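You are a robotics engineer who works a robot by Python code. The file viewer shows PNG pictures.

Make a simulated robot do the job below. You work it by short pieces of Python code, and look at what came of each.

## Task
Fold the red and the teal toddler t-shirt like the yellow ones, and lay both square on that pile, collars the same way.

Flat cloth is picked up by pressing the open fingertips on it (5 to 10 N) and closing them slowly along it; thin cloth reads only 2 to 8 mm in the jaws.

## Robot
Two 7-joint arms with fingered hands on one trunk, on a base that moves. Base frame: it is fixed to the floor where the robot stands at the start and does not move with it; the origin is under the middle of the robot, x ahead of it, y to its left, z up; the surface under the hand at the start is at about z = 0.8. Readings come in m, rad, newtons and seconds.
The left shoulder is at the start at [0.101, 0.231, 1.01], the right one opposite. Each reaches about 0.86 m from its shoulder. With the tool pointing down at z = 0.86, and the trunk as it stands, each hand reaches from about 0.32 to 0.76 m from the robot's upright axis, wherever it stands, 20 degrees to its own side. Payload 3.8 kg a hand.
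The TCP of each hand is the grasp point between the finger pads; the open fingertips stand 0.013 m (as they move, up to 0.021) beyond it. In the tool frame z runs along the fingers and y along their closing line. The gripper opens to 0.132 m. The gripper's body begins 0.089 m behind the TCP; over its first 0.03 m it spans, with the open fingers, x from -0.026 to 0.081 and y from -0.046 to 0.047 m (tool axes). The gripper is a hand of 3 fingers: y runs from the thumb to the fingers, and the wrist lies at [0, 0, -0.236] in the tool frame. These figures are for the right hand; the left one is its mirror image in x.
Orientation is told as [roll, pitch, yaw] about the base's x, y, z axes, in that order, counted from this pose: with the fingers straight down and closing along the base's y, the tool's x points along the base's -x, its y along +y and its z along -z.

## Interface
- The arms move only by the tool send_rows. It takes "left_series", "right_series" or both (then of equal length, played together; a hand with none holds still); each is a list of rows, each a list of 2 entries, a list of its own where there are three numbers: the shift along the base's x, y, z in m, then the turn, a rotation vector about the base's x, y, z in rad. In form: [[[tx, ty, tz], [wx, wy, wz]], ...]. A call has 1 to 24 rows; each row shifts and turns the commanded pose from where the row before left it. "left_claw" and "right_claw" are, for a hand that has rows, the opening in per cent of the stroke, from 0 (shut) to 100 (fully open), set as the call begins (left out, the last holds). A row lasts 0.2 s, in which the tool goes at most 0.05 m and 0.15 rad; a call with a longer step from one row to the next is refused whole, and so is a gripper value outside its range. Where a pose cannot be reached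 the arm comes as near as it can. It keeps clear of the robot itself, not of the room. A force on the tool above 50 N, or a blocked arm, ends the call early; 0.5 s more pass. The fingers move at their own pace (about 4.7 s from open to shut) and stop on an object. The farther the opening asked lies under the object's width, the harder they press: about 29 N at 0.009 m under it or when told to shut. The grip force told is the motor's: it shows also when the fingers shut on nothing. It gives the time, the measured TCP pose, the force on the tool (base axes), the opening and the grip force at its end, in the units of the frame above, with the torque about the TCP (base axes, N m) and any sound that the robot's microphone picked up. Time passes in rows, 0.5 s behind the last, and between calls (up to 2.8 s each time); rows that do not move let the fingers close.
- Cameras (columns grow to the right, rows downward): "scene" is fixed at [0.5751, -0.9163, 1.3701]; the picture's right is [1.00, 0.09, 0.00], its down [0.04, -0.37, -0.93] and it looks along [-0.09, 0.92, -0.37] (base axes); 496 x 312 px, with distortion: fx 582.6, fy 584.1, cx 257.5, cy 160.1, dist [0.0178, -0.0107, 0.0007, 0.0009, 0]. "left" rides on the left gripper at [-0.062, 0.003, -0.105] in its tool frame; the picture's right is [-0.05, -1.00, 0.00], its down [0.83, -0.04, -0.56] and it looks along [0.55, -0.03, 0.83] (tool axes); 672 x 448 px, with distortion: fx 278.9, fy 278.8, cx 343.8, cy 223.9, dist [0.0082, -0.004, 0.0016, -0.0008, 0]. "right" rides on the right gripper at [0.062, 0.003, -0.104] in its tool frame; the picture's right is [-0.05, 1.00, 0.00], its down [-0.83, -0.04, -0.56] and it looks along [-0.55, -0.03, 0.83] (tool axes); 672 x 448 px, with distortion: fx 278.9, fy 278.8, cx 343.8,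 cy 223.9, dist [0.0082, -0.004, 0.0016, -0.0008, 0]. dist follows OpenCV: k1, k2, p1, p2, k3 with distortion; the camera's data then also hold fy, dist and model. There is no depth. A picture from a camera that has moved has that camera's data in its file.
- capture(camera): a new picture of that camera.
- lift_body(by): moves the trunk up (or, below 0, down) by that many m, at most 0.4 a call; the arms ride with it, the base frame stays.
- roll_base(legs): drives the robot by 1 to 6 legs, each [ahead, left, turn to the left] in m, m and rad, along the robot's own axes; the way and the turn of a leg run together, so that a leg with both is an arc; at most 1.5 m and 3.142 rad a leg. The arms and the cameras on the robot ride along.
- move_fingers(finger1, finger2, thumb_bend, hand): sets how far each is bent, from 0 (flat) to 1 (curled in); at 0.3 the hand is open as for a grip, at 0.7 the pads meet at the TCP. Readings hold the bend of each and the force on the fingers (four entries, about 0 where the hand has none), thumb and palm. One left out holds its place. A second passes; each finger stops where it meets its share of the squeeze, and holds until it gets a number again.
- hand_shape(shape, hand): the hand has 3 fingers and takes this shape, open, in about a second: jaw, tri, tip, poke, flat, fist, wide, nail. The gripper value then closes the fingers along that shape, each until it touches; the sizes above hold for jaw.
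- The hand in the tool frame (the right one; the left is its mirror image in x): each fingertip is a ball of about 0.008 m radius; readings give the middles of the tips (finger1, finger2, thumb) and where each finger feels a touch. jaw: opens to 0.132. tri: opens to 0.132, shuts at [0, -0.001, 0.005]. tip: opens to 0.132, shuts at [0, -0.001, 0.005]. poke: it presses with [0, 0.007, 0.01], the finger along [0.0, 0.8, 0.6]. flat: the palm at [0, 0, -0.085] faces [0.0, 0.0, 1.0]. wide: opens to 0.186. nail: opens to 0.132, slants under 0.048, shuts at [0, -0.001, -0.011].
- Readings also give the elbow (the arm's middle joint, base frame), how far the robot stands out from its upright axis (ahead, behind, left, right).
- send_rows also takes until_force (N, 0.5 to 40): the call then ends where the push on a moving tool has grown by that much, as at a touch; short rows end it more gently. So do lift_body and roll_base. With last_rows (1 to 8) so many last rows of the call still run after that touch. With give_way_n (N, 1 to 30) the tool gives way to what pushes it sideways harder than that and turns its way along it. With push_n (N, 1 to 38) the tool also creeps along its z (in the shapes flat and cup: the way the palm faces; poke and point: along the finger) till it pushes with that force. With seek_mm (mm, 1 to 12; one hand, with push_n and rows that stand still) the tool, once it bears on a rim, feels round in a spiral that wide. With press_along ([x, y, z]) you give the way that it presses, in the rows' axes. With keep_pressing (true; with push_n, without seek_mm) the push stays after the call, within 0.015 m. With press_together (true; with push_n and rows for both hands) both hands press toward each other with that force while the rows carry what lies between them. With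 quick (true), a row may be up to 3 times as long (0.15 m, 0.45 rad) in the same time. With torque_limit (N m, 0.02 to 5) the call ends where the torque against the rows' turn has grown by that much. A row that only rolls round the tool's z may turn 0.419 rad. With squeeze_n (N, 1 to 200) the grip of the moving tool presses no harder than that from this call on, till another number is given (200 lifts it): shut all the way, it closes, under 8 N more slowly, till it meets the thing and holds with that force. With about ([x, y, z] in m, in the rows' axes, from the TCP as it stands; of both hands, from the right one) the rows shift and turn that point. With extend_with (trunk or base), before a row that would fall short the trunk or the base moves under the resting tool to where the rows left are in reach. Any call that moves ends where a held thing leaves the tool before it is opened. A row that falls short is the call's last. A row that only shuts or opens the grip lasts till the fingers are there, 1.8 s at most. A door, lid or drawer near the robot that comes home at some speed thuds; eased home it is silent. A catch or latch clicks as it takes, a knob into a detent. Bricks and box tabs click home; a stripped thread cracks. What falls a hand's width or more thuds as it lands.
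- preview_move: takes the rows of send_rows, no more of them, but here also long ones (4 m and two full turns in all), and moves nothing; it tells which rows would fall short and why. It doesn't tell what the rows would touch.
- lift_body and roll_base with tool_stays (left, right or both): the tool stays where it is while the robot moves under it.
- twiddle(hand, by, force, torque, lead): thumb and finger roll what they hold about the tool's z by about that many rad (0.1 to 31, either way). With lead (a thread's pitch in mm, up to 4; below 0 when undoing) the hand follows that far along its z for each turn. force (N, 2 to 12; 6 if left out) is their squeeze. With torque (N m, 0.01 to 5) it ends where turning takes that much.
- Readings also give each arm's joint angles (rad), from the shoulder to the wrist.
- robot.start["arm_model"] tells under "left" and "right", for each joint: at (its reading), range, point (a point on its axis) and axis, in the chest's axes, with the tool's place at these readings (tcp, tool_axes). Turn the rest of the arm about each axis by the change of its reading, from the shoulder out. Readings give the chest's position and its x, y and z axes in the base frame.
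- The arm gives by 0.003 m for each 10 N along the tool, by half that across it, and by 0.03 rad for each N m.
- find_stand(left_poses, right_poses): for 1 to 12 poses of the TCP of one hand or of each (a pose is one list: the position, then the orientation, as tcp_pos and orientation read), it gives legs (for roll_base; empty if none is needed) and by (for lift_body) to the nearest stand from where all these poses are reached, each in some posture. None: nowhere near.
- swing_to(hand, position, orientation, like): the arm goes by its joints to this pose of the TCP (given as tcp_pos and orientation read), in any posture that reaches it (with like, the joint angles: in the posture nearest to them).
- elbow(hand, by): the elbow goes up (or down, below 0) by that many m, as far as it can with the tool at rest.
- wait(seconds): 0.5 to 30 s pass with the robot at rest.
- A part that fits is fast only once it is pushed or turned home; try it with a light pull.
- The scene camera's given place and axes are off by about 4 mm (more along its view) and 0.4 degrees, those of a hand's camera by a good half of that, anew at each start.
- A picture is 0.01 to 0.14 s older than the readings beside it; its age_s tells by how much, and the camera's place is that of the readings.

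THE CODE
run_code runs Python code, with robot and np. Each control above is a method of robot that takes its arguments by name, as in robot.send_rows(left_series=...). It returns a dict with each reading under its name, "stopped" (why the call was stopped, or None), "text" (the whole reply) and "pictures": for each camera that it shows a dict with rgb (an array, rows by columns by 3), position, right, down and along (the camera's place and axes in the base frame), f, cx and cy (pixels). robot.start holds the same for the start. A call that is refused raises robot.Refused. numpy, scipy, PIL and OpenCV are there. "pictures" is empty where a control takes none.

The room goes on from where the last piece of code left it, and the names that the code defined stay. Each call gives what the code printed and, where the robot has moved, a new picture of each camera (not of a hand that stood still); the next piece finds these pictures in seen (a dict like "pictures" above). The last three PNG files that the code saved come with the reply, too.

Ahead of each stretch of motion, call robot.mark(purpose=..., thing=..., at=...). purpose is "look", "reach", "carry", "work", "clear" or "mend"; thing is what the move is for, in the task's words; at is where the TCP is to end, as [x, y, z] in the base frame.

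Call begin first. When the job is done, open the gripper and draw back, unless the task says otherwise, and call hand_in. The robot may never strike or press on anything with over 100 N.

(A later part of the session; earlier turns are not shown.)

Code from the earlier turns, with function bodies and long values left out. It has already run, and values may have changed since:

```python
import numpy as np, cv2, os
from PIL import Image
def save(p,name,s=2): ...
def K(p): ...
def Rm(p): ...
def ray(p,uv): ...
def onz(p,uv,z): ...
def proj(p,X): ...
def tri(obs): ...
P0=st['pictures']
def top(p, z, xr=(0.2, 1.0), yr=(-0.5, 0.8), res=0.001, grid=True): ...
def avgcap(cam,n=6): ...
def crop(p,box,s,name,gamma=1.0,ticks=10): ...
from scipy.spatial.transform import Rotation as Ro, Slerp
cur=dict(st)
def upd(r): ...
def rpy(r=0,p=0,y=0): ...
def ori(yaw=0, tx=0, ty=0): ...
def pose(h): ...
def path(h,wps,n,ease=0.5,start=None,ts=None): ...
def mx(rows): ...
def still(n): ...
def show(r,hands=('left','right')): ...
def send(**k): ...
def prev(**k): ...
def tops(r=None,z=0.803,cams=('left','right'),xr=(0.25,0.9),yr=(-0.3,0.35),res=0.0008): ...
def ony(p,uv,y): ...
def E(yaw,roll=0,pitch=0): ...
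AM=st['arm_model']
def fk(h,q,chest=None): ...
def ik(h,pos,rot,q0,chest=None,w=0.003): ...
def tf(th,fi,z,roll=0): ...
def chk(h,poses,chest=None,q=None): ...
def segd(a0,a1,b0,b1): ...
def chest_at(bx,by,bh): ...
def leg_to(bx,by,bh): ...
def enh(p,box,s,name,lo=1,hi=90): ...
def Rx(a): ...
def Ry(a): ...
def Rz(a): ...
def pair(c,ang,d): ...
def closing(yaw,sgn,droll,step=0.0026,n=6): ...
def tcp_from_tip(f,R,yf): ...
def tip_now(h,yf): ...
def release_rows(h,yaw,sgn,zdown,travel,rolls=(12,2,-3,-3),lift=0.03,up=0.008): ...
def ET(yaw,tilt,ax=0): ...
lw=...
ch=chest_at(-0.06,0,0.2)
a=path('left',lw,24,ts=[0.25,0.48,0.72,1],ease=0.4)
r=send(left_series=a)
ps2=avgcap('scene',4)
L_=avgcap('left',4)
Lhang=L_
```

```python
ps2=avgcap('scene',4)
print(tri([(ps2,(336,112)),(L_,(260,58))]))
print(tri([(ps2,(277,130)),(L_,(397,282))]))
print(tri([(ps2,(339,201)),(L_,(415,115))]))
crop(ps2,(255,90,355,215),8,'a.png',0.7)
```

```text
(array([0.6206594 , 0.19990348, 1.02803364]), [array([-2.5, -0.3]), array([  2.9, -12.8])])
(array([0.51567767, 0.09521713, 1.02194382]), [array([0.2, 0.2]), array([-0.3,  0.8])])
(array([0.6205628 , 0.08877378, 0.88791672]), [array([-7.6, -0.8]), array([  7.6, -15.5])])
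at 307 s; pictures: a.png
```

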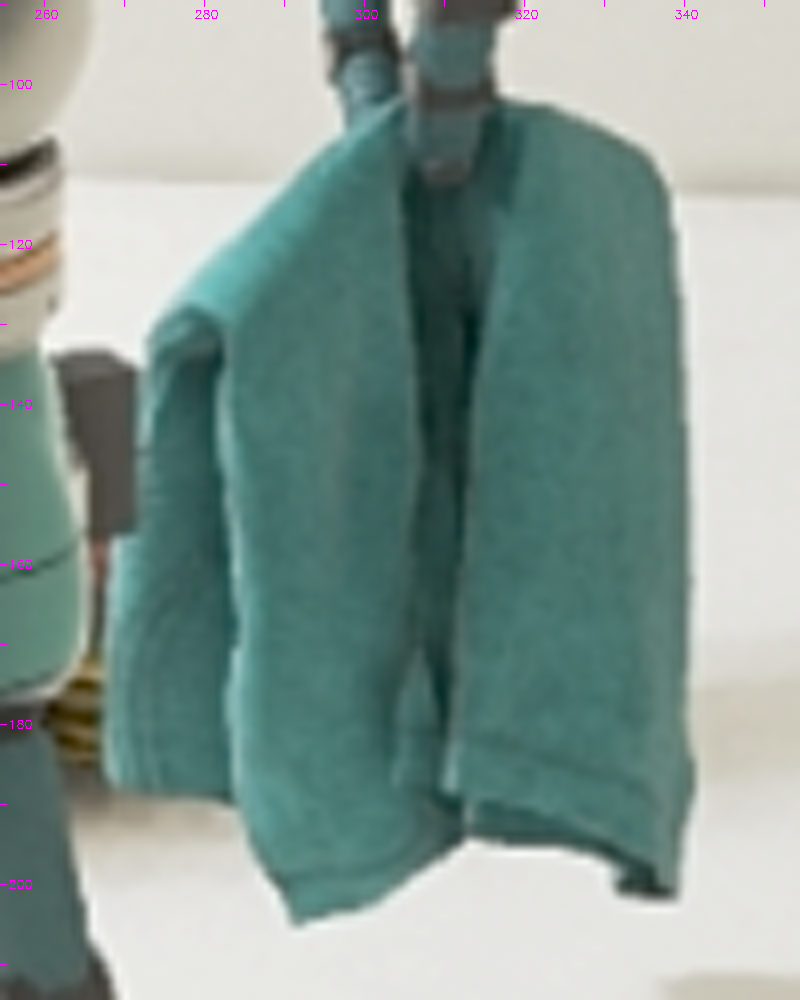

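```python
robot.mark(purpose='carry',thing='teal t-shirt to the pile',at=[0.52,0.39,1.085])
leg=leg_to(-0.07,0.0,0.2);print(leg)
r=upd(robot.roll_base(legs=[leg]));show(r);print(r['robot x, y, heading'])
lw=[([0.465,0.265,1.08],ET(-35,6)),([0.505,0.345,1.09],ET(-85,16,-4)),([0.515,0.39,1.09],ET(-102,30,-4))]
chk('left',lw)
a=path('left',lw,22,ease=0.3)
print(mx(a));p=prev(left_series=a)
if 'every row' in p['text'] and mx(a)[1]<0.15:
    r=send(left_series=a);print(r['left_fingertips'],r['left_joint angles'])
    ps2=avgcap('scene',4)
    crop(ps2,(200,30,380,200),5,'c1.png',0.8)
```

```text
[-0.1388964720777903, 0.016814851708584138, 0.11900000000000001]
t 308.7 stopped None
left pos [0.4073, 0.2065, 1.0544] ori [-0.6, -4.1, 21.8] F [-0.1, 0.5, 0.3] w 0.0 g 11.8 ff [0.0, 0.0, 0.0, 0.0, 0.1, 0.0]
right pos [0.3591, -0.1424, 0.9691] ori [0.3, -0.2, 41.6] F [-0.4, 0.0, -0.3] w 0.0328 g 0.1 ff [0.0, 0.0, 0.0, 0.0, 0.0, 0.0]
[-0.0704, -0.0057, 0.2]
left [0.465 0.265 1.08 ] q [ 2.57  0.98 -1.23  1.16 -1.32  2.   -1.55] err 0.0001 sw 0.552 elbow [0.22 0.4  1.16]
left [0.505 0.345 1.09 ] q [ 2.53  1.09 -1.21  1.08 -1.45  1.87 -2.65] err 0.0001 sw 0.562 elbow [0.2  0.43 1.15]
left [0.515 0.39  1.09 ] q [ 2.44  1.3  -1.15  1.31 -1.5   1.64 -2.95] err 0.0000 sw 0.528 elbow [0.16 0.48 1.13]
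(np.float64(0.0121), np.float64(0.12))
every row is in reach
left fingertips at the last pose, as now bent (base frame): [[0.521, 0.377, 1.087], [0.527, 0.4, 1.089], [0.512, 0.391, 1.083]]
t 313.7 stopped None
left pos [0.514, 0.3903, 1.0903] ori [30.0, 4.1, -100.9] F [0.0, 0.4, 0.1] w 0.0 g 11.8 ff [0.0, 0.0, 0.0, 0.1, 0.0, 0.0]
right pos [0.3589, -0.1424, 0.9691] ori [0.3, -0.2, 41.6] F [-0.2, 0.0, -0.5] w 0.0328 g 0.0 ff [0.0, 0.0, 0.1, 0.0, 0.0, 0.0]
[[-0.0122, 0.0062, 0.0061], [0.0114, 0.0062, 0.0067], [-0.0001, -0.0068, 0.0047]] [2.457, 1.311, -1.187, 1.319, -1.487, 1.621, -2.948]
at 314 s; pictures: scene, right, left, c1.png
```

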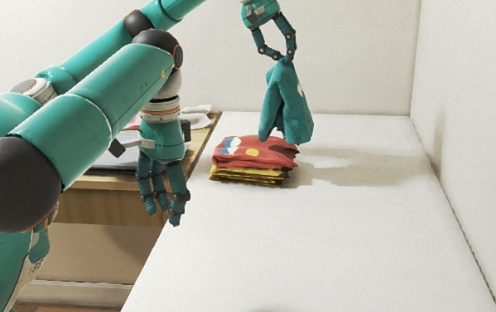

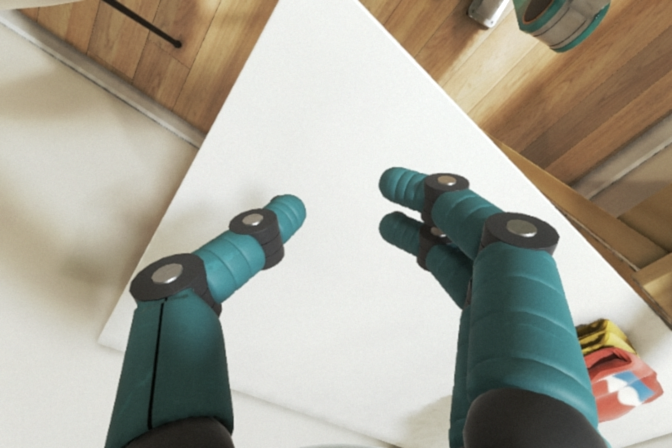

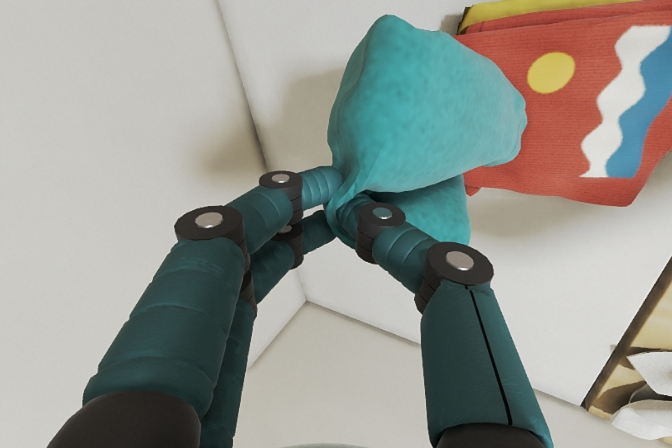

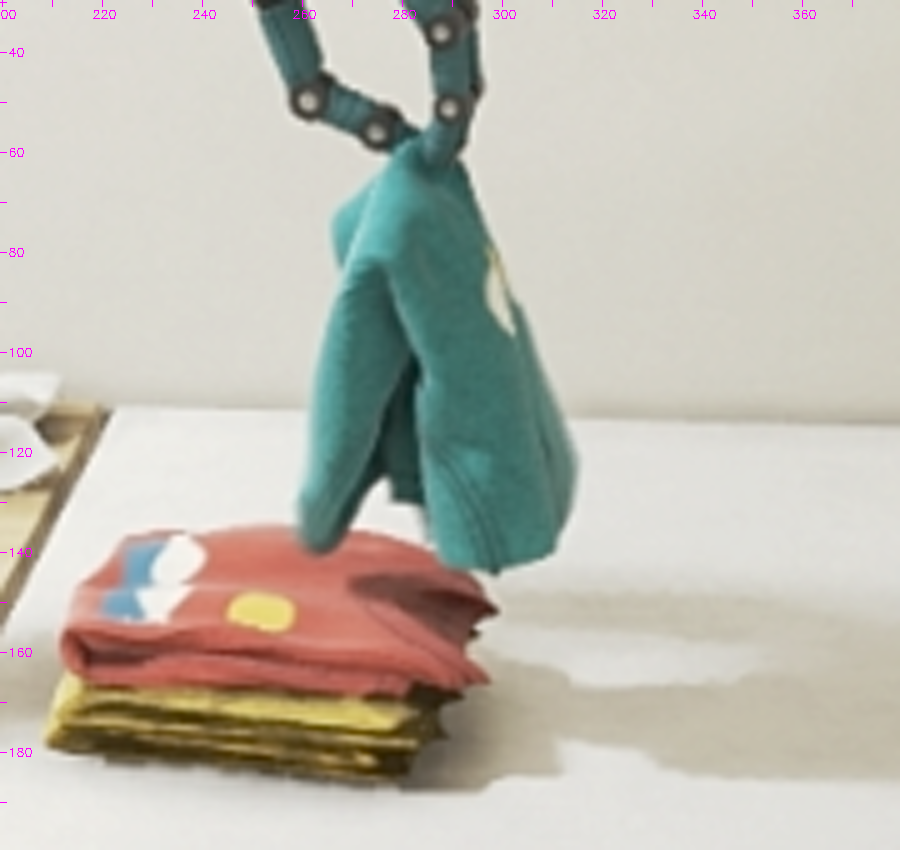

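```python
L_=avgcap('left',4);ps2=avgcap('scene',6)
crop(L_,(300,0,560,290),3,'a.png',0.7)
crop(ps2,(245,45,330,160),9,'b.png',0.7)
print('near fold',tri([(ps2,(276,81)),(L_,(385,16))]))
print('far fold',tri([(ps2,(266,75)),(L_,(425,262))]))
print('near hem',tri([(ps2,(260,135)),(L_,(525,125))]))
print('far hem',tri([(ps2,(277,129)),(L_,(466,178))]))
Image.fromarray(top(L_,0.865,(0.28,0.62),(0.25,0.56),0.0004)).save('c.png')
```

```text
near fold (array([0.50156432, 0.3222654 , 1.05789176]), [array([ 1.6, -0.6]), array([ 9.9, -3.9])])
far fold (array([0.47939322, 0.43949539, 1.04692778]), [array([ 5.3, -2.5]), array([24.5, -4.4])])
near hem (array([0.45524334, 0.40466884, 0.901805  ]), [array([-0.3,  0. ]), array([-1.1,  0.1])])
far hem (array([0.49489495, 0.45511805, 0.90139597]), [array([ 0.4, -0.1]), array([ 1.2, -0.1])])
at 317 s; pictures: a.png, b.png, c.png
```

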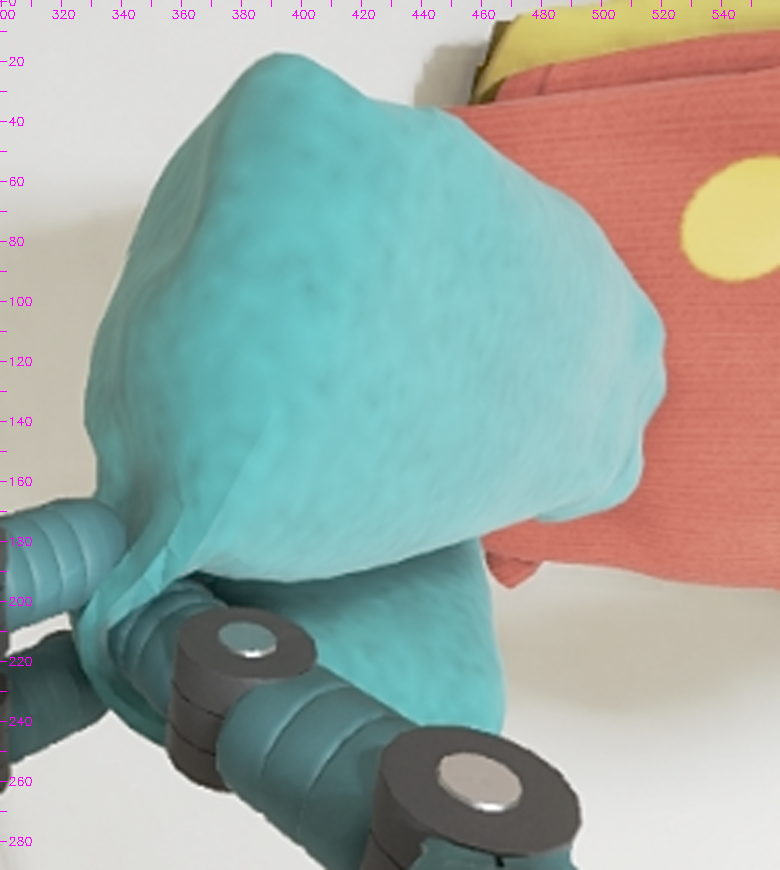

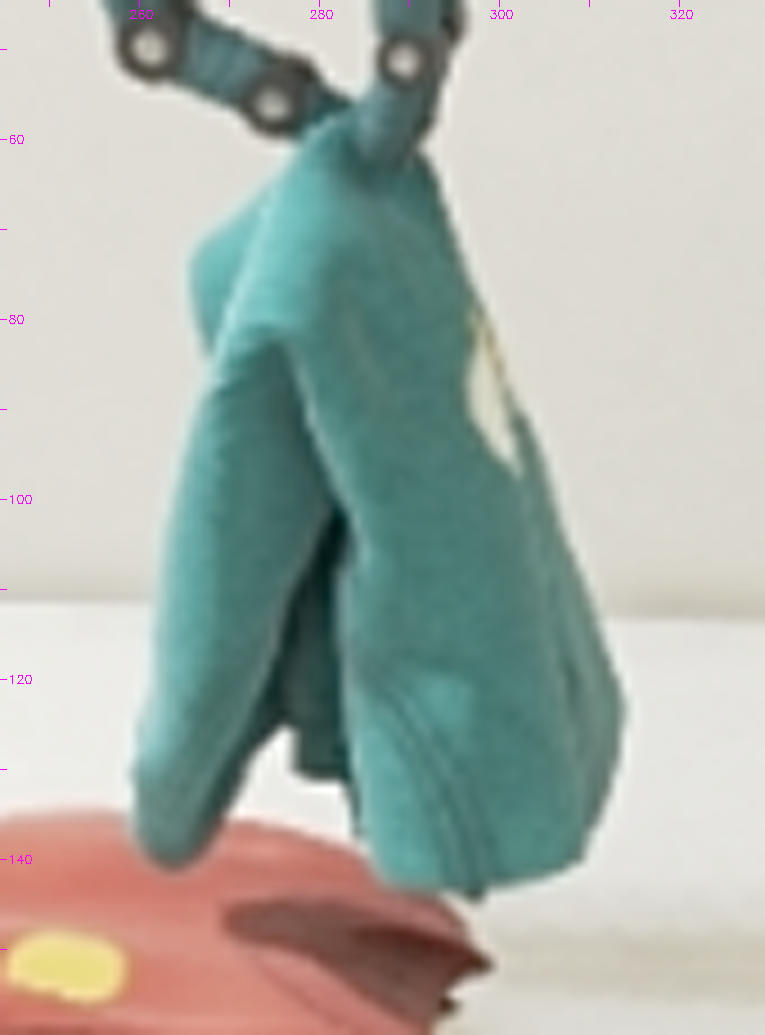

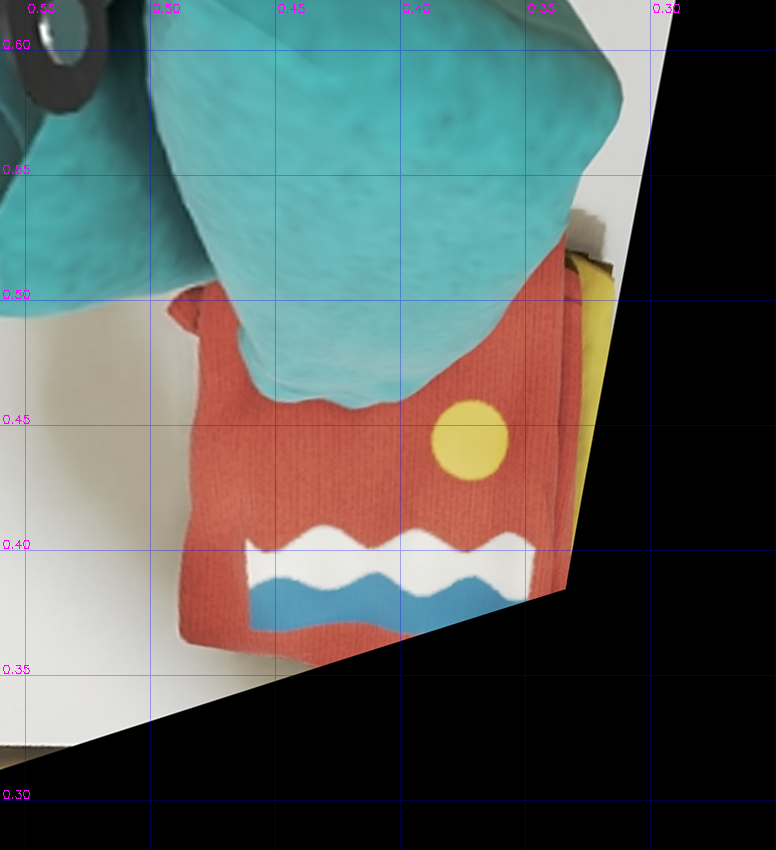

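```python
print(AM['left']['range'],AM['right']['range'])
qr=np.array([2.4,0.6,-1.5,1.5,1.9,-1.7,-1.2]);ql=np.array([2.4,1.2,-1.2,1.4,-1.5,1.5,0.5])
for b in [(-0.04,0.0,0.55),(-0.05,0.03,0.5),(-0.03,0.0,0.65)]:
    print(b);ch=chest_at(*b)
    A=chk('right',[([0.50,0.25,1.08],ET(95,25,9)),([0.52,0.337,1.07],ET(86,35,-4)),([0.44,0.343,1.0],ET(86,38,-4)),([0.352,0.35,0.89],ET(86,36,-4))],ch,q=qr)
    B=chk('left',[([0.48,0.37,1.08],ET(95,25,9)),([0.528,0.457,1.07],ET(86,35,-4)),([0.448,0.463,1.0],ET(86,38,-4)),([0.36,0.47,0.89],ET(86,36,-4))],ch,q=ql)
    print([round(segd(x[3],x[5],y[3],y[5]),3) for x,y in zip(A,B)], 'chest',ch[0].round(3), 'R wrist',A[-1][5].round(3))
def P6(p,R): return list(p)+R.as_euler('xyz').tolist()
r=robot.find_stand(left_poses=[P6([0.528,0.457,1.07],ET(86,35,-4)),P6([0.36,0.47,0.89],ET(86,36,-4))],right_poses=[P6([0.52,0.337,1.07],ET(86,35,-4)),P6([0.352,0.35,0.89],ET(86,36,-4))])
print(r['text'] if r else r)
R_=avgcap('right',2);Image.fromarray(P0['left']['rgb']).save('a.png');Image.fromarray(P0['right']['rgb']).save('b.png');Image.fromarray(P0['scene']['rgb']).resize((992,624)).save('c.png')
```

```text
[[-1.15192, 2.96706], [-0.40143, 2.56563], [-2.56563, 2.56563], [0.03491, 2.51327], [-2.86234, 2.86234], [-2.00713, 2.00713], [-3.00197, 3.00197]] [[-1.15192, 2.96706], [-0.40143, 2.56563], [-2.56563, 2.56563], [0.03491, 2.51327], [-2.86234, 2.86234], [-2.00713, 2.00713], [-3.00197, 3.00197]]
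(-0.04, 0.0, 0.55)
right [0.5  0.25 1.08] q [ 2.73  0.82 -1.46  1.31  1.69 -1.8  -1.65] err 0.0000 sw 0.528 elbow [ 0.41 -0.05  1.2 ]
right [0.52  0.337 1.07 ] q [ 2.73  0.42 -1.6   0.81  1.53 -1.78 -1.68] err 0.0001 sw 0.593 elbow [0.35 0.06 1.18]
right [0.44  0.343 1.   ] q [ 2.71  0.43 -1.6   1.22  1.54 -1.78 -1.28] err 0.0000 sw 0.542 elbow [0.36 0.06 1.17]
right [0.352 0.35  0.89 ] q [ 2.61  0.3  -1.61  1.42  1.55 -1.73 -0.93] err 0.0000 sw 0.510 elbow [0.35 0.1  1.13]
left [0.48 0.37 1.08] q [ 2.56  0.83 -1.24  1.18 -1.47  1.64  0.49] err 0.0000 sw 0.549 elbow [0.13 0.45 1.16]
left [0.528 0.457 1.07 ] q [ 2.44  0.89 -1.17  0.98 -1.48  1.42  0.07] err 0.0000 sw 0.575 elbow [0.13 0.48 1.13]
left [0.448 0.463 1.   ] q [ 2.24  1.25 -1.15  1.6  -1.5   1.25  0.3 ] err 0.0001 sw 0.474 elbow [0.03 0.55 1.09]
left [0.36 0.47 0.89] q [ 2.03  1.54 -1.22  2.02 -1.57  1.02  0.41] err 0.0000 sw 0.381 elbow [-0.06  0.57  1.06]
[np.float64(0.122), np.float64(0.12), np.float64(0.12), np.float64(0.12)] chest [0.007 0.031 0.994] R wrist [0.213 0.36  1.081]
(-0.05, 0.03, 0.5)
right [0.5  0.25 1.08] q [ 2.72  0.84 -1.45  1.34  1.69 -1.79 -1.68] err 0.0000 sw 0.522 elbow [ 0.4  -0.05  1.2 ]
right [0.52  0.337 1.07 ] q [ 2.73  0.47 -1.58  0.9   1.53 -1.77 -1.67] err 0.0001 sw 0.584 elbow [0.35 0.06 1.18]
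right [0.44  0.343 1.   ] q [ 2.71  0.47 -1.58  1.31  1.53 -1.77 -1.27] err 0.0000 sw 0.529 elbow [0.36 0.06 1.18]
right [0.352 0.35  0.89 ] q [ 2.61  0.34 -1.6   1.51  1.54 -1.72 -0.92] err 0.0000 sw 0.492 elbow [0.35 0.1  1.14]
left [0.48 0.37 1.08] q [ 2.57  0.84 -1.24  1.22 -1.48  1.65  0.57] err 0.0000 sw 0.542 elbow [0.14 0.47 1.16]
left [0.528 0.457 1.07 ] q [ 2.44  0.94 -1.18  1.08 -1.49  1.42  0.17] err 0.0000 sw 0.562 elbow [0.13 0.51 1.13]
left [0.448 0.463 1.   ] q [ 2.25  1.28 -1.17  1.68 -1.52  1.25  0.41] err 0.0001 sw 0.458 elbow [0.04 0.58 1.09]
left [0.36 0.47 0.89] q [ 2.05  1.57 -1.23  2.1  -1.62  1.04  0.53] err 0.0000 sw 0.361 elbow [-0.05  0.6   1.07]
[np.float64(0.122), np.float64(0.12), np.float64(0.12), np.float64(0.12)] chest [-0.002  0.059  0.994] R wrist [0.213 0.36  1.081]
(-0.03, 0.0, 0.65)
right [0.5  0.25 1.08] q [ 2.72  0.96 -1.45  1.45  1.7  -1.86 -1.55] err 0.0000 sw 0.503 elbow [ 0.44 -0.04  1.2 ]
right [0.52  0.337 1.07 ] q [ 2.72  0.61 -1.59  1.04  1.52 -1.84 -1.54] err 0.0001 sw 0.567 elbow [0.39 0.06 1.19]
right [0.44  0.343 1.   ] q [ 2.69  0.57 -1.59  1.37  1.54 -1.84 -1.17] err 0.0000 sw 0.518 elbow [0.39 0.07 1.18]
right [0.352 0.35  0.89 ] q [ 2.58  0.41 -1.6   1.54  1.55 -1.78 -0.83] err 0.0000 sw 0.487 elbow [0.37 0.11 1.13]
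left [0.48 0.37 1.08] q [ 2.58  0.7  -1.23  1.08 -1.46  1.62  0.44] err 0.0001 sw 0.562 elbow [0.13 0.43 1.16]
left [0.528 0.457 1.07 ] q [ 2.47  0.74 -1.17  0.85 -1.46  1.41  0.  ] err 0.0000 sw 0.589 elbow [0.13 0.46 1.13]
left [0.448 0.463 1.   ] q [ 2.26  1.11 -1.14  1.53 -1.5   1.25  0.27] err 0.0001 sw 0.488 elbow [0.03 0.54 1.09]
left [0.36 0.47 0.89] q [ 2.03  1.39 -1.19  1.96 -1.59  1.05  0.38] err 0.0000 sw 0.396 elbow [-0.06  0.57  1.05]
[np.float64(0.122), np.float64(0.12), np.float64(0.12), np.float64(0.12)] chest [0.013 0.036 0.994] R wrist [0.213 0.36  1.081]
legs: [[0.075, 0.15, 0.0], [0.0, 0.0, 0.262]]
by: 0.1
at 318 s; pictures: scene, a.png, b.png, c.png
```

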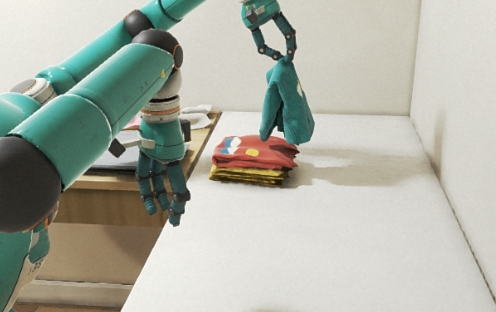

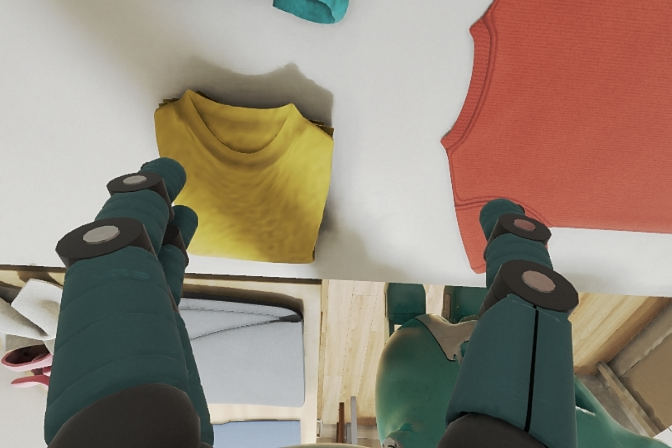

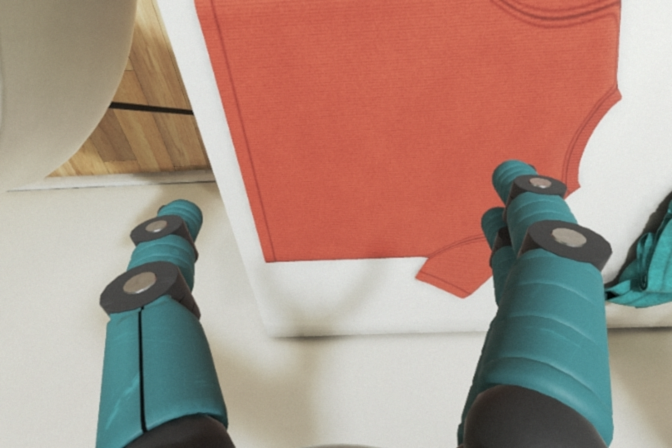

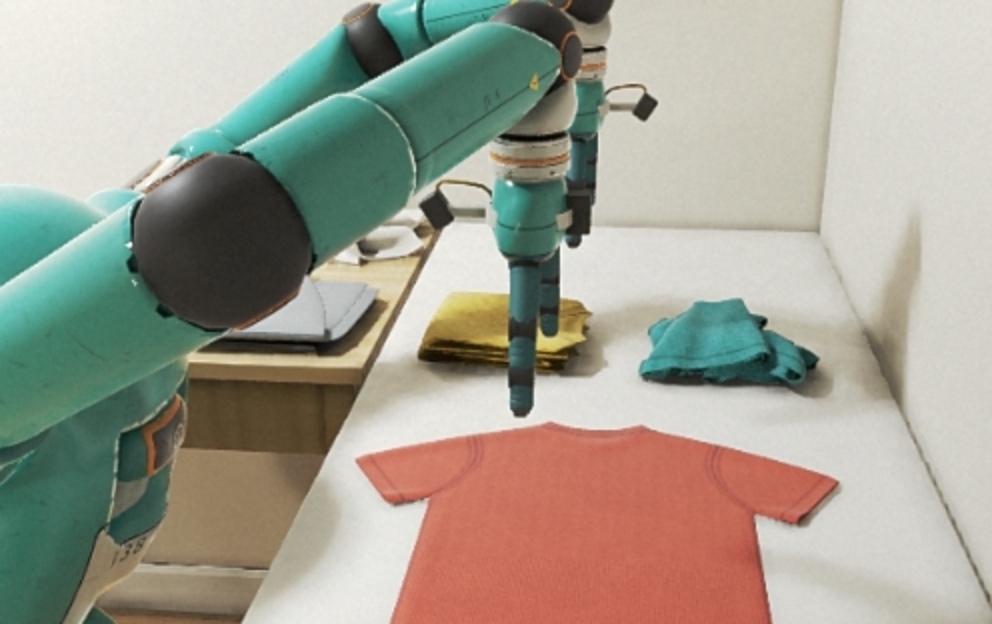

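```python
Image.fromarray(top(Lhang,0.0,(-0.9,0.5),(-0.9,0.6),0.002)).save('a.png')
Image.fromarray(top(P0['left'],0.0,(-0.9,0.5),(-0.9,0.6),0.002)).save('b.png')
Image.fromarray(top(avgcap('right',2),0.0,(-0.9,0.5),(-0.9,0.6),0.002)).save('c.png')
print(cur['stands out'])
```

```text
[0.68, 0.29, 0.5, 0.55]
at 318 s; pictures: a.png, b.png, c.png
```

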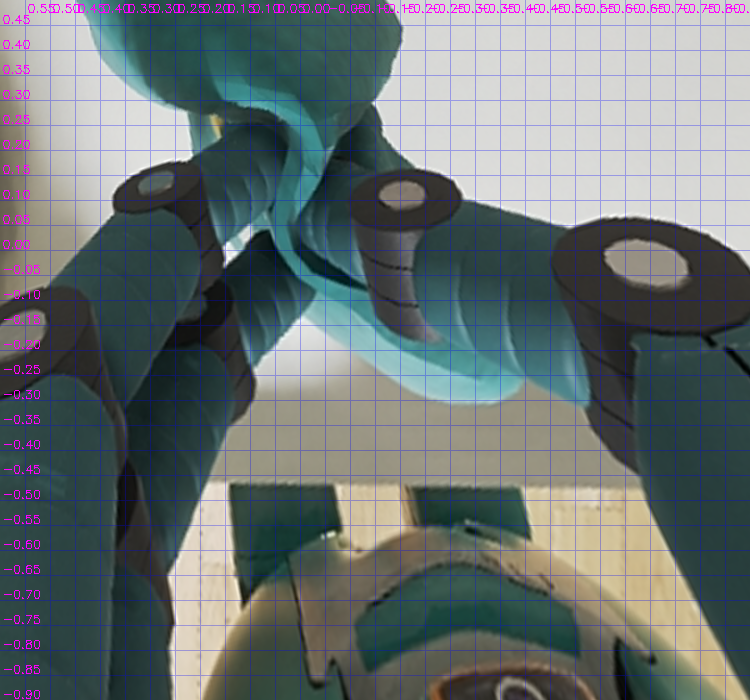

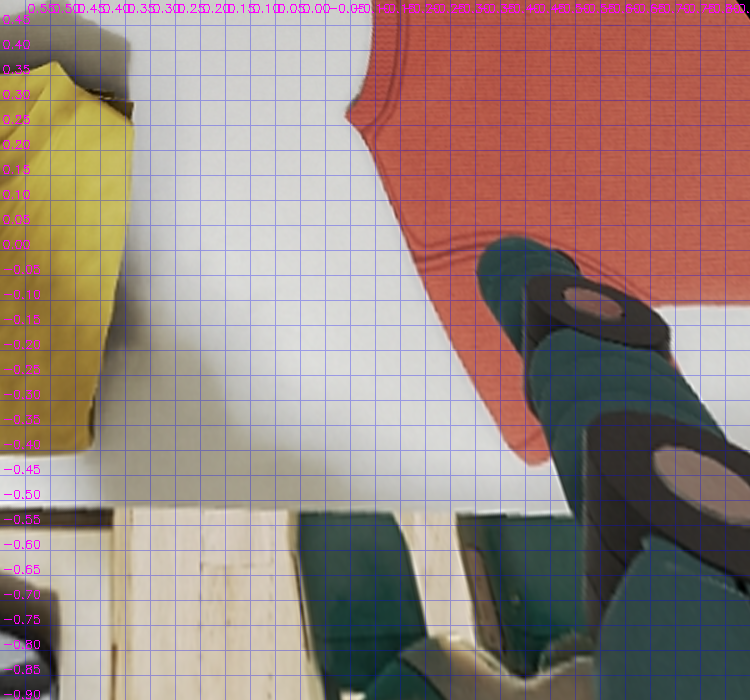

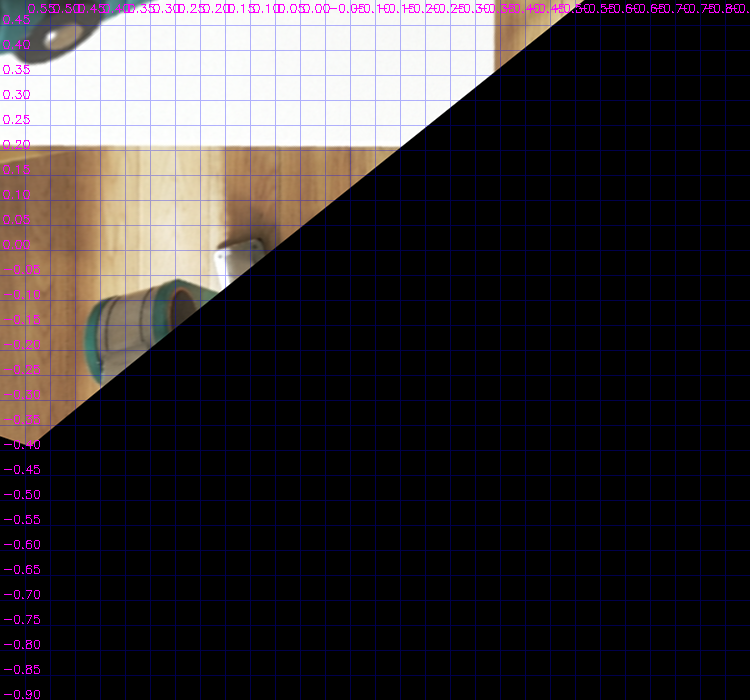

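```python
lw=[([0.56,0.29,1.075],ET(-100,30,-4)),([0.612,0.15,1.03],ET(-96,32,-4)),([0.605,0.13,0.992],ET(-96,32,-4)),([0.50,0.135,0.968],ET(-96,34,-4))]
lw2=[([0.44,0.138,0.915],ET(-95,36,-4)),([0.40,0.14,0.85],ET(-94,38,-4)),([0.385,0.141,0.826],ET(-94,38,-4))]
chk('left',lw+lw2)
a=path('left',lw,22,ts=[0.25,0.52,0.64,1],ease=0.3)
print(mx(a));p=prev(left_series=a)
if 'every row' in p['text']:
    robot.mark(purpose='mend',thing='teal t-shirt, set down to take it by both corners',at=[0.385,0.141,0.826])
    r=send(left_series=a);print(r['left_fingertips'],r['left_joint angles'])
    ps2=avgcap('scene',4)
    crop(ps2,(200,110,380,270),5,'c1.png',0.8)
```

```text
left [0.56  0.29  1.075] q [ 2.48  1.07 -1.23  1.25 -1.54  1.57 -2.75] err 0.0000 sw 0.537 elbow [0.21 0.43 1.14]
left [0.612 0.15  1.03 ] q [ 2.48  0.73 -1.28  1.11 -1.65  1.45 -2.5 ] err 0.0000 sw 0.558 elbow [0.27 0.34 1.13]
left [0.605 0.13  0.992] q [ 2.43  0.74 -1.3   1.23 -1.69  1.41 -2.39] err 0.0000 sw 0.541 elbow [0.27 0.34 1.11]
left [0.5   0.135 0.968] q [ 2.39  0.97 -1.28  1.82 -1.73  1.45 -2.04] err 0.0000 sw 0.428 elbow [0.24 0.41 1.11]
left [0.44  0.138 0.915] q [ 2.31  1.06 -1.3   2.15 -1.85  1.44 -1.77] err 0.0000 sw 0.348 elbow [0.23 0.44 1.1 ]
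left [0.4  0.14 0.85] q [ 2.19  1.06 -1.36  2.37 -2.07  1.46 -1.55] err 0.0000 sw 0.289 elbow [0.23 0.45 1.06]
left [0.385 0.141 0.826] q [ 2.15  1.05 -1.39  2.43 -2.15  1.47 -1.49] err 0.0000 sw 0.273 elbow [0.23 0.45 1.05]
(np.float64(0.0353), np.float64(0.015))
every row is in reach
left fingertips at the last pose, as now bent (base frame): [[0.508, 0.122, 0.966], [0.51, 0.146, 0.967], [0.498, 0.135, 0.96]]
t 322.7 stopped None
left pos [0.5004, 0.1341, 0.9675] ori [33.3, 0.8, -95.5] F [0.2, 0.4, -0.1] w 0.0 g 12.3 ff [0.0, 0.0, 0.1, 0.0, 0.0, 0.0]
right pos [0.3589, -0.1425, 0.9692] ori [0.3, -0.2, 41.6] F [-0.2, 0.2, -0.5] w 0.0328 g 0.1 ff [0.0, 0.0, 0.0, 0.0, 0.0, 0.0]
[[-0.0122, 0.0062, 0.0061], [0.0122, 0.0065, 0.0059], [-0.0001, -0.0068, 0.0047]] [2.409, 0.97, -1.302, 1.803, -1.71, 1.436, -2.037]
at 323 s; pictures: scene, left, c1.png
```

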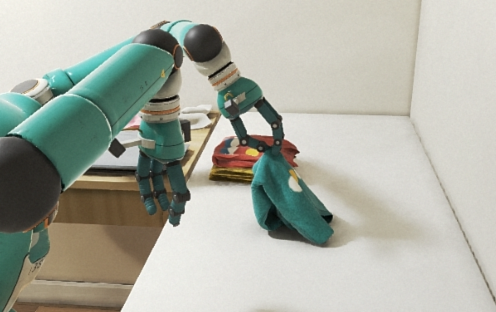

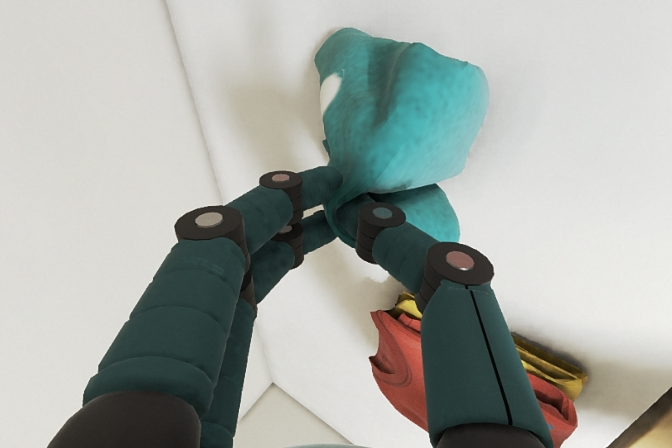

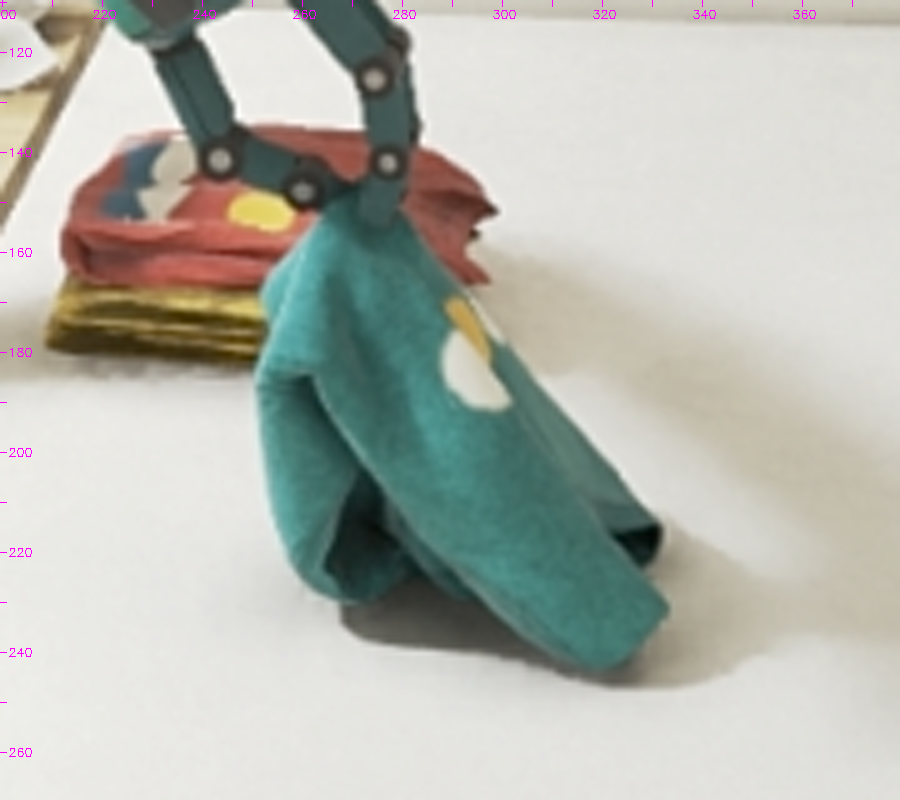

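```python
lw2=[([0.43,0.138,0.925],ET(-95,35,-4)),([0.392,0.14,0.862],ET(-94,35,-4)),([0.378,0.141,0.828],ET(-94,35,-4))]
a=path('left',lw2,12,ease=0.4)
print(mx(a));p=prev(left_series=a)
if 'every row' in p['text']:
    r=send(left_series=a);print(r['left_fingertips'],r['left_joint angles'])
    ps2=avgcap('scene',4)
    crop(ps2,(180,150,340,270),6,'c1.png',0.8)
    L_=avgcap('left',3)
    Image.fromarray(top(L_,0.82,(0.3,0.64),(-0.02,0.3),0.0004)).save('b.png')
```

```text
(np.float64(0.0196), np.float64(0.007))
every row is in reach
left fingertips at the last pose, as now bent (base frame): [[0.386, 0.129, 0.827], [0.388, 0.153, 0.827], [0.376, 0.142, 0.82]]
t 326.7 stopped None
left pos [0.3791, 0.141, 0.8285] ori [35.4, 0.5, -94.0] F [0.1, 0.3, 1.1] w 0.0 g 12.3 ff [0.0, 0.0, 0.1, 0.0, 0.0, 0.0]
right pos [0.3588, -0.1425, 0.9691] ori [0.3, -0.2, 41.6] F [0.0, 0.0, -0.6] w 0.0328 g 0.0 ff [0.0, 0.0, 0.1, 0.0, 0.0, 0.1]
[[-0.0122, 0.0062, 0.0061], [0.0122, 0.0065, 0.0059], [-0.0001, -0.0068, 0.0047]] [2.196, 1.056, -1.415, 2.414, -2.072, 1.454, -1.494]
at 327 s; pictures: scene, left, c1.png, b.png
```

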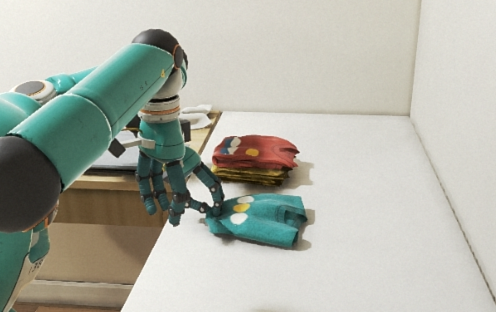

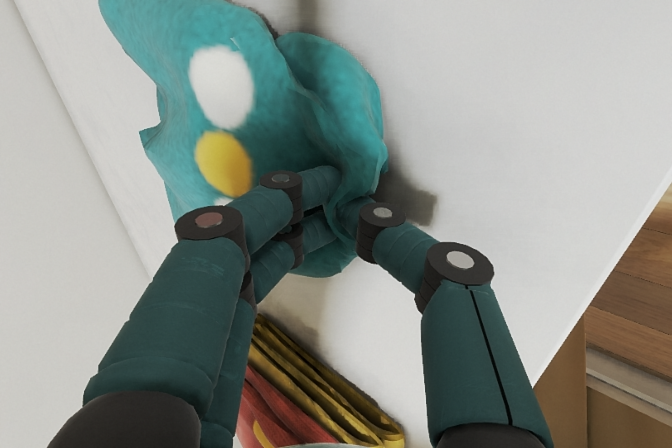

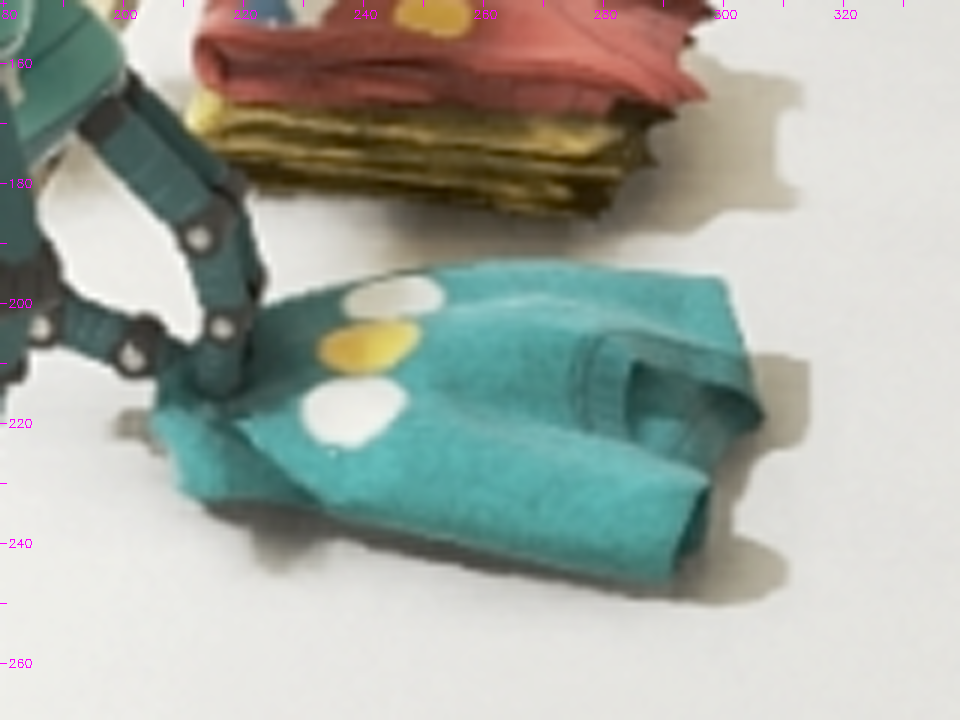

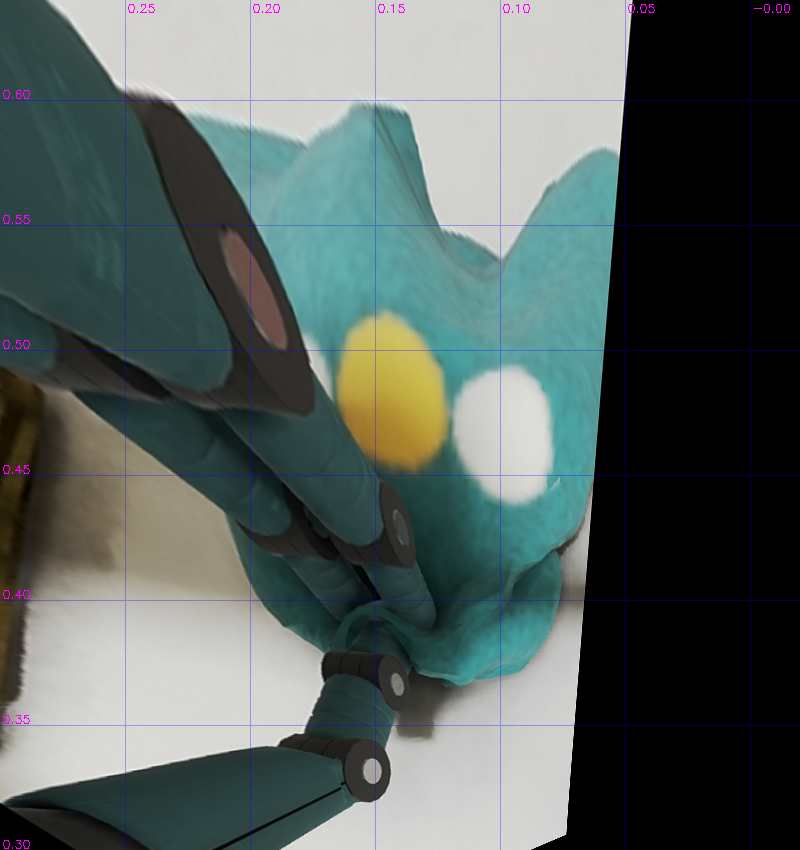

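```python
lw=[([0.381,0.141,0.840],ET(-94,35,-4)),([0.366,0.142,0.858],ET(-94,30,-4)),([0.385,0.16,0.915],ET(-62,18,-4)),([0.42,0.18,0.945],ET(0,8,-4))]
rw=[([0.37,-0.09,0.93],ET(65,12,-4)),([0.385,-0.015,0.875],ET(86,25,-4))]
chk('left',lw);chk('right',rw)
a=path('left',lw,24,ts=[0.2,0.36,0.6,1],ease=0.1);b=path('right',rw,24,ts=[0.55,1])
print(mx(a),mx(b));p=prev(left_series=a,right_series=b)
if 'every row' in p['text'] and mx(a)[1]<0.15:
    robot.mark(purpose='mend',thing='teal t-shirt, fold corners',at=[0.42,0.18,0.945])
    r=send(left_series=a,right_series=b,left_claw=44,right_claw=44,squeeze_n=200)
    ps2=avgcap('scene',4)
    crop(ps2,(180,150,340,270),6,'c1.png',0.8)
    L_=avgcap('left',3);R_=avgcap('right',3)
    Image.fromarray(top(L_,0.82,(0.3,0.64),(-0.02,0.3),0.0004)).save('b.png')
```

```text
left [0.381 0.141 0.84 ] q [ 2.22  1.07 -1.39  2.4  -2.02  1.45 -1.52] err 0.0000 sw 0.280 elbow [0.23 0.45 1.07]
left [0.366 0.142 0.858] q [ 2.27  1.09 -1.34  2.38 -1.84  1.46 -1.57] err 0.0000 sw 0.287 elbow [0.22 0.45 1.08]
left [0.385 0.16  0.915] q [ 2.34  1.1  -1.25  2.08 -1.48  1.55 -1.33] err 0.0000 sw 0.364 elbow [0.22 0.45 1.11]
left [0.42  0.18  0.945] q [ 2.42  1.05 -1.32  1.75 -1.3   1.64 -0.51] err 0.0000 sw 0.444 elbow [0.22 0.43 1.12]
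right [ 0.37 -0.09  0.93] q [ 2.53  1.4  -1.39  2.27  1.9  -1.62 -1.08] err 0.0000 sw 0.316 elbow [ 0.31 -0.38  1.14]
right [ 0.385 -0.015  0.875] q [ 2.48  1.08 -1.49  2.32  1.54 -1.58 -1.11] err 0.0000 sw 0.303 elbow [ 0.36 -0.29  1.13]
(np.float64(0.014), np.float64(0.119)) (np.float64(0.0098), np.float64(0.051))
every row is in reach
left fingertips at the last pose, as now bent (base frame): [[0.432, 0.186, 0.941], [0.408, 0.186, 0.938], [0.42, 0.173, 0.941]]
right fingertips at the last pose, as now bent (base frame): [[0.365, -0.026, 0.86], [0.366, -0.002, 0.86], [0.41, -0.017, 0.882]]
t 332.9 stopped None
left pos [0.4195, 0.1807, 0.9451] ori [-0.8, -8.1, 0.0] F [0.0, 0.4, 0.1] w 0.0583 g 0.0 ff [0.0, 0.0, 0.1, 0.0, 0.1, 0.0]
right pos [0.3851, -0.0156, 0.8755] ori [-25.0, 0.2, 85.9] F [1.0, -3.3, 0.6] w 0.0572 g 0.0 ff [0.0, 0.1, 0.0, 0.1, 0.0, 0.0]
at 333 s; pictures: scene, right, left, c1.png, b.png
```

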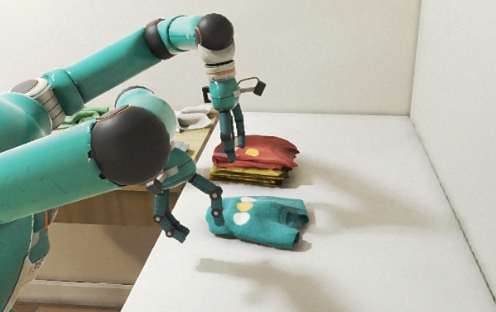

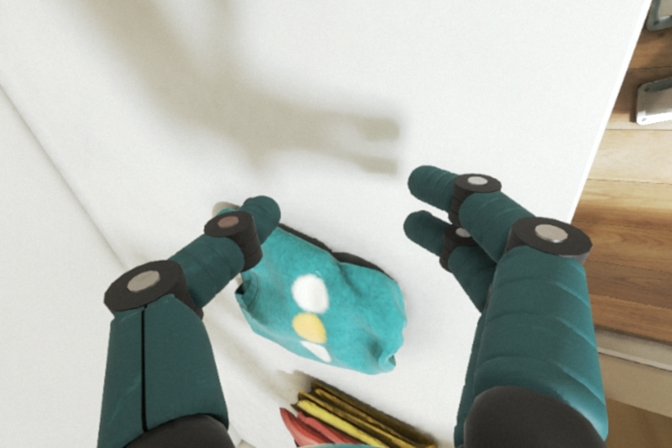

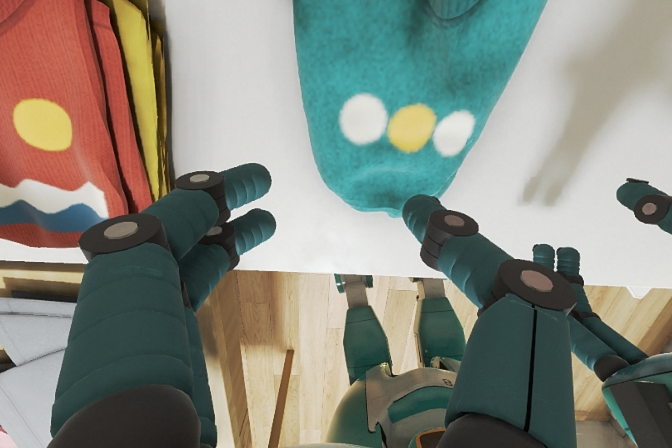

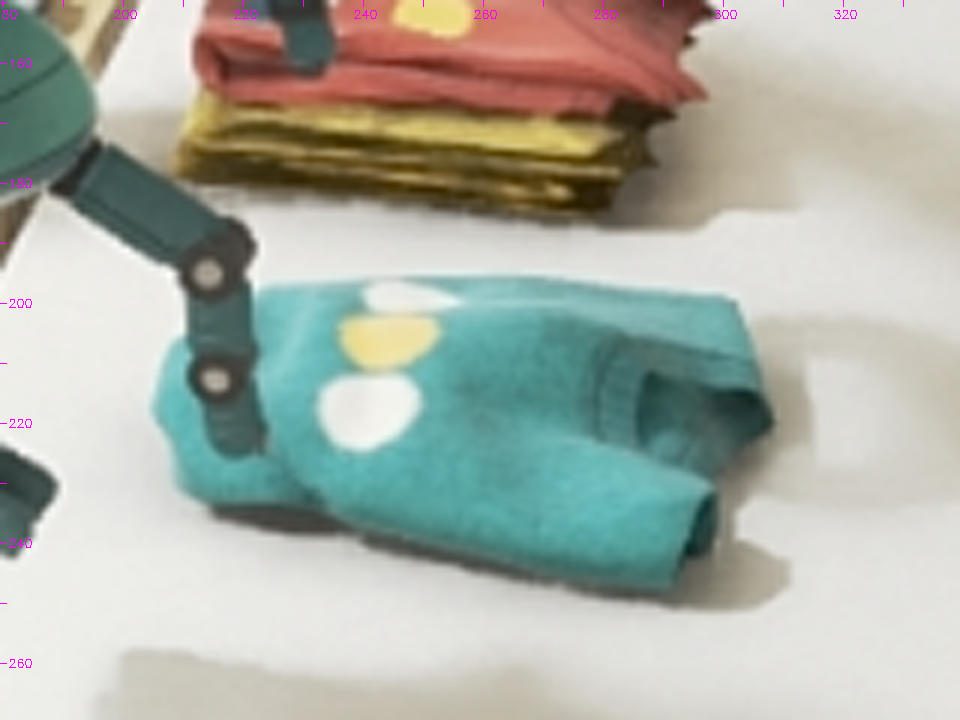

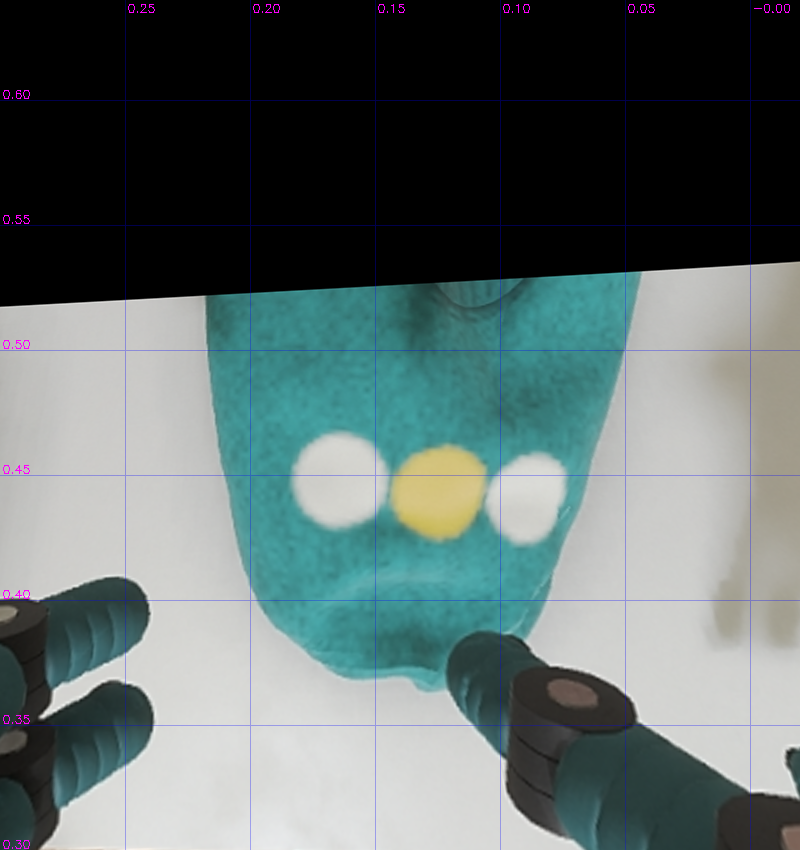

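```python
R_=avgcap('right',8);L_=avgcap('left',6);ps2=avgcap('scene',8)
enh(R_,(220,200,420,390),5,'a.png')
enh(L_,(280,60,500,230),4,'b.png')
enh(ps2,(195,185,315,255),8,'c.png')
print(tri([(ps2,(244,207)),(L_,(411,127)),(R_,(310,327))]))
print(tri([(ps2,(240,218)),(L_,(453,133)),(R_,(311,294))]))
print(tri([(ps2,(250,199)),(L_,(363,118)),(R_,(316,351))]))
```

```text
(array([0.44881436, 0.13010467, 0.8456995 ]), [array([ 0.1, -0.4]), array([ 2. , -2.8]), array([2.6, 0.6])])
(array([0.44504631, 0.09552019, 0.83833697]), [array([ 0.2, -0.2]), array([ 2.2, -2.3]), array([2.7, 0.9])])
(array([0.45368085, 0.16701725, 0.84524285]), [array([-1.5, -0. ]), array([-0.6, -3.7]), array([-0.8, -0.2])])
at 333 s; pictures: a.png, b.png, c.png
```

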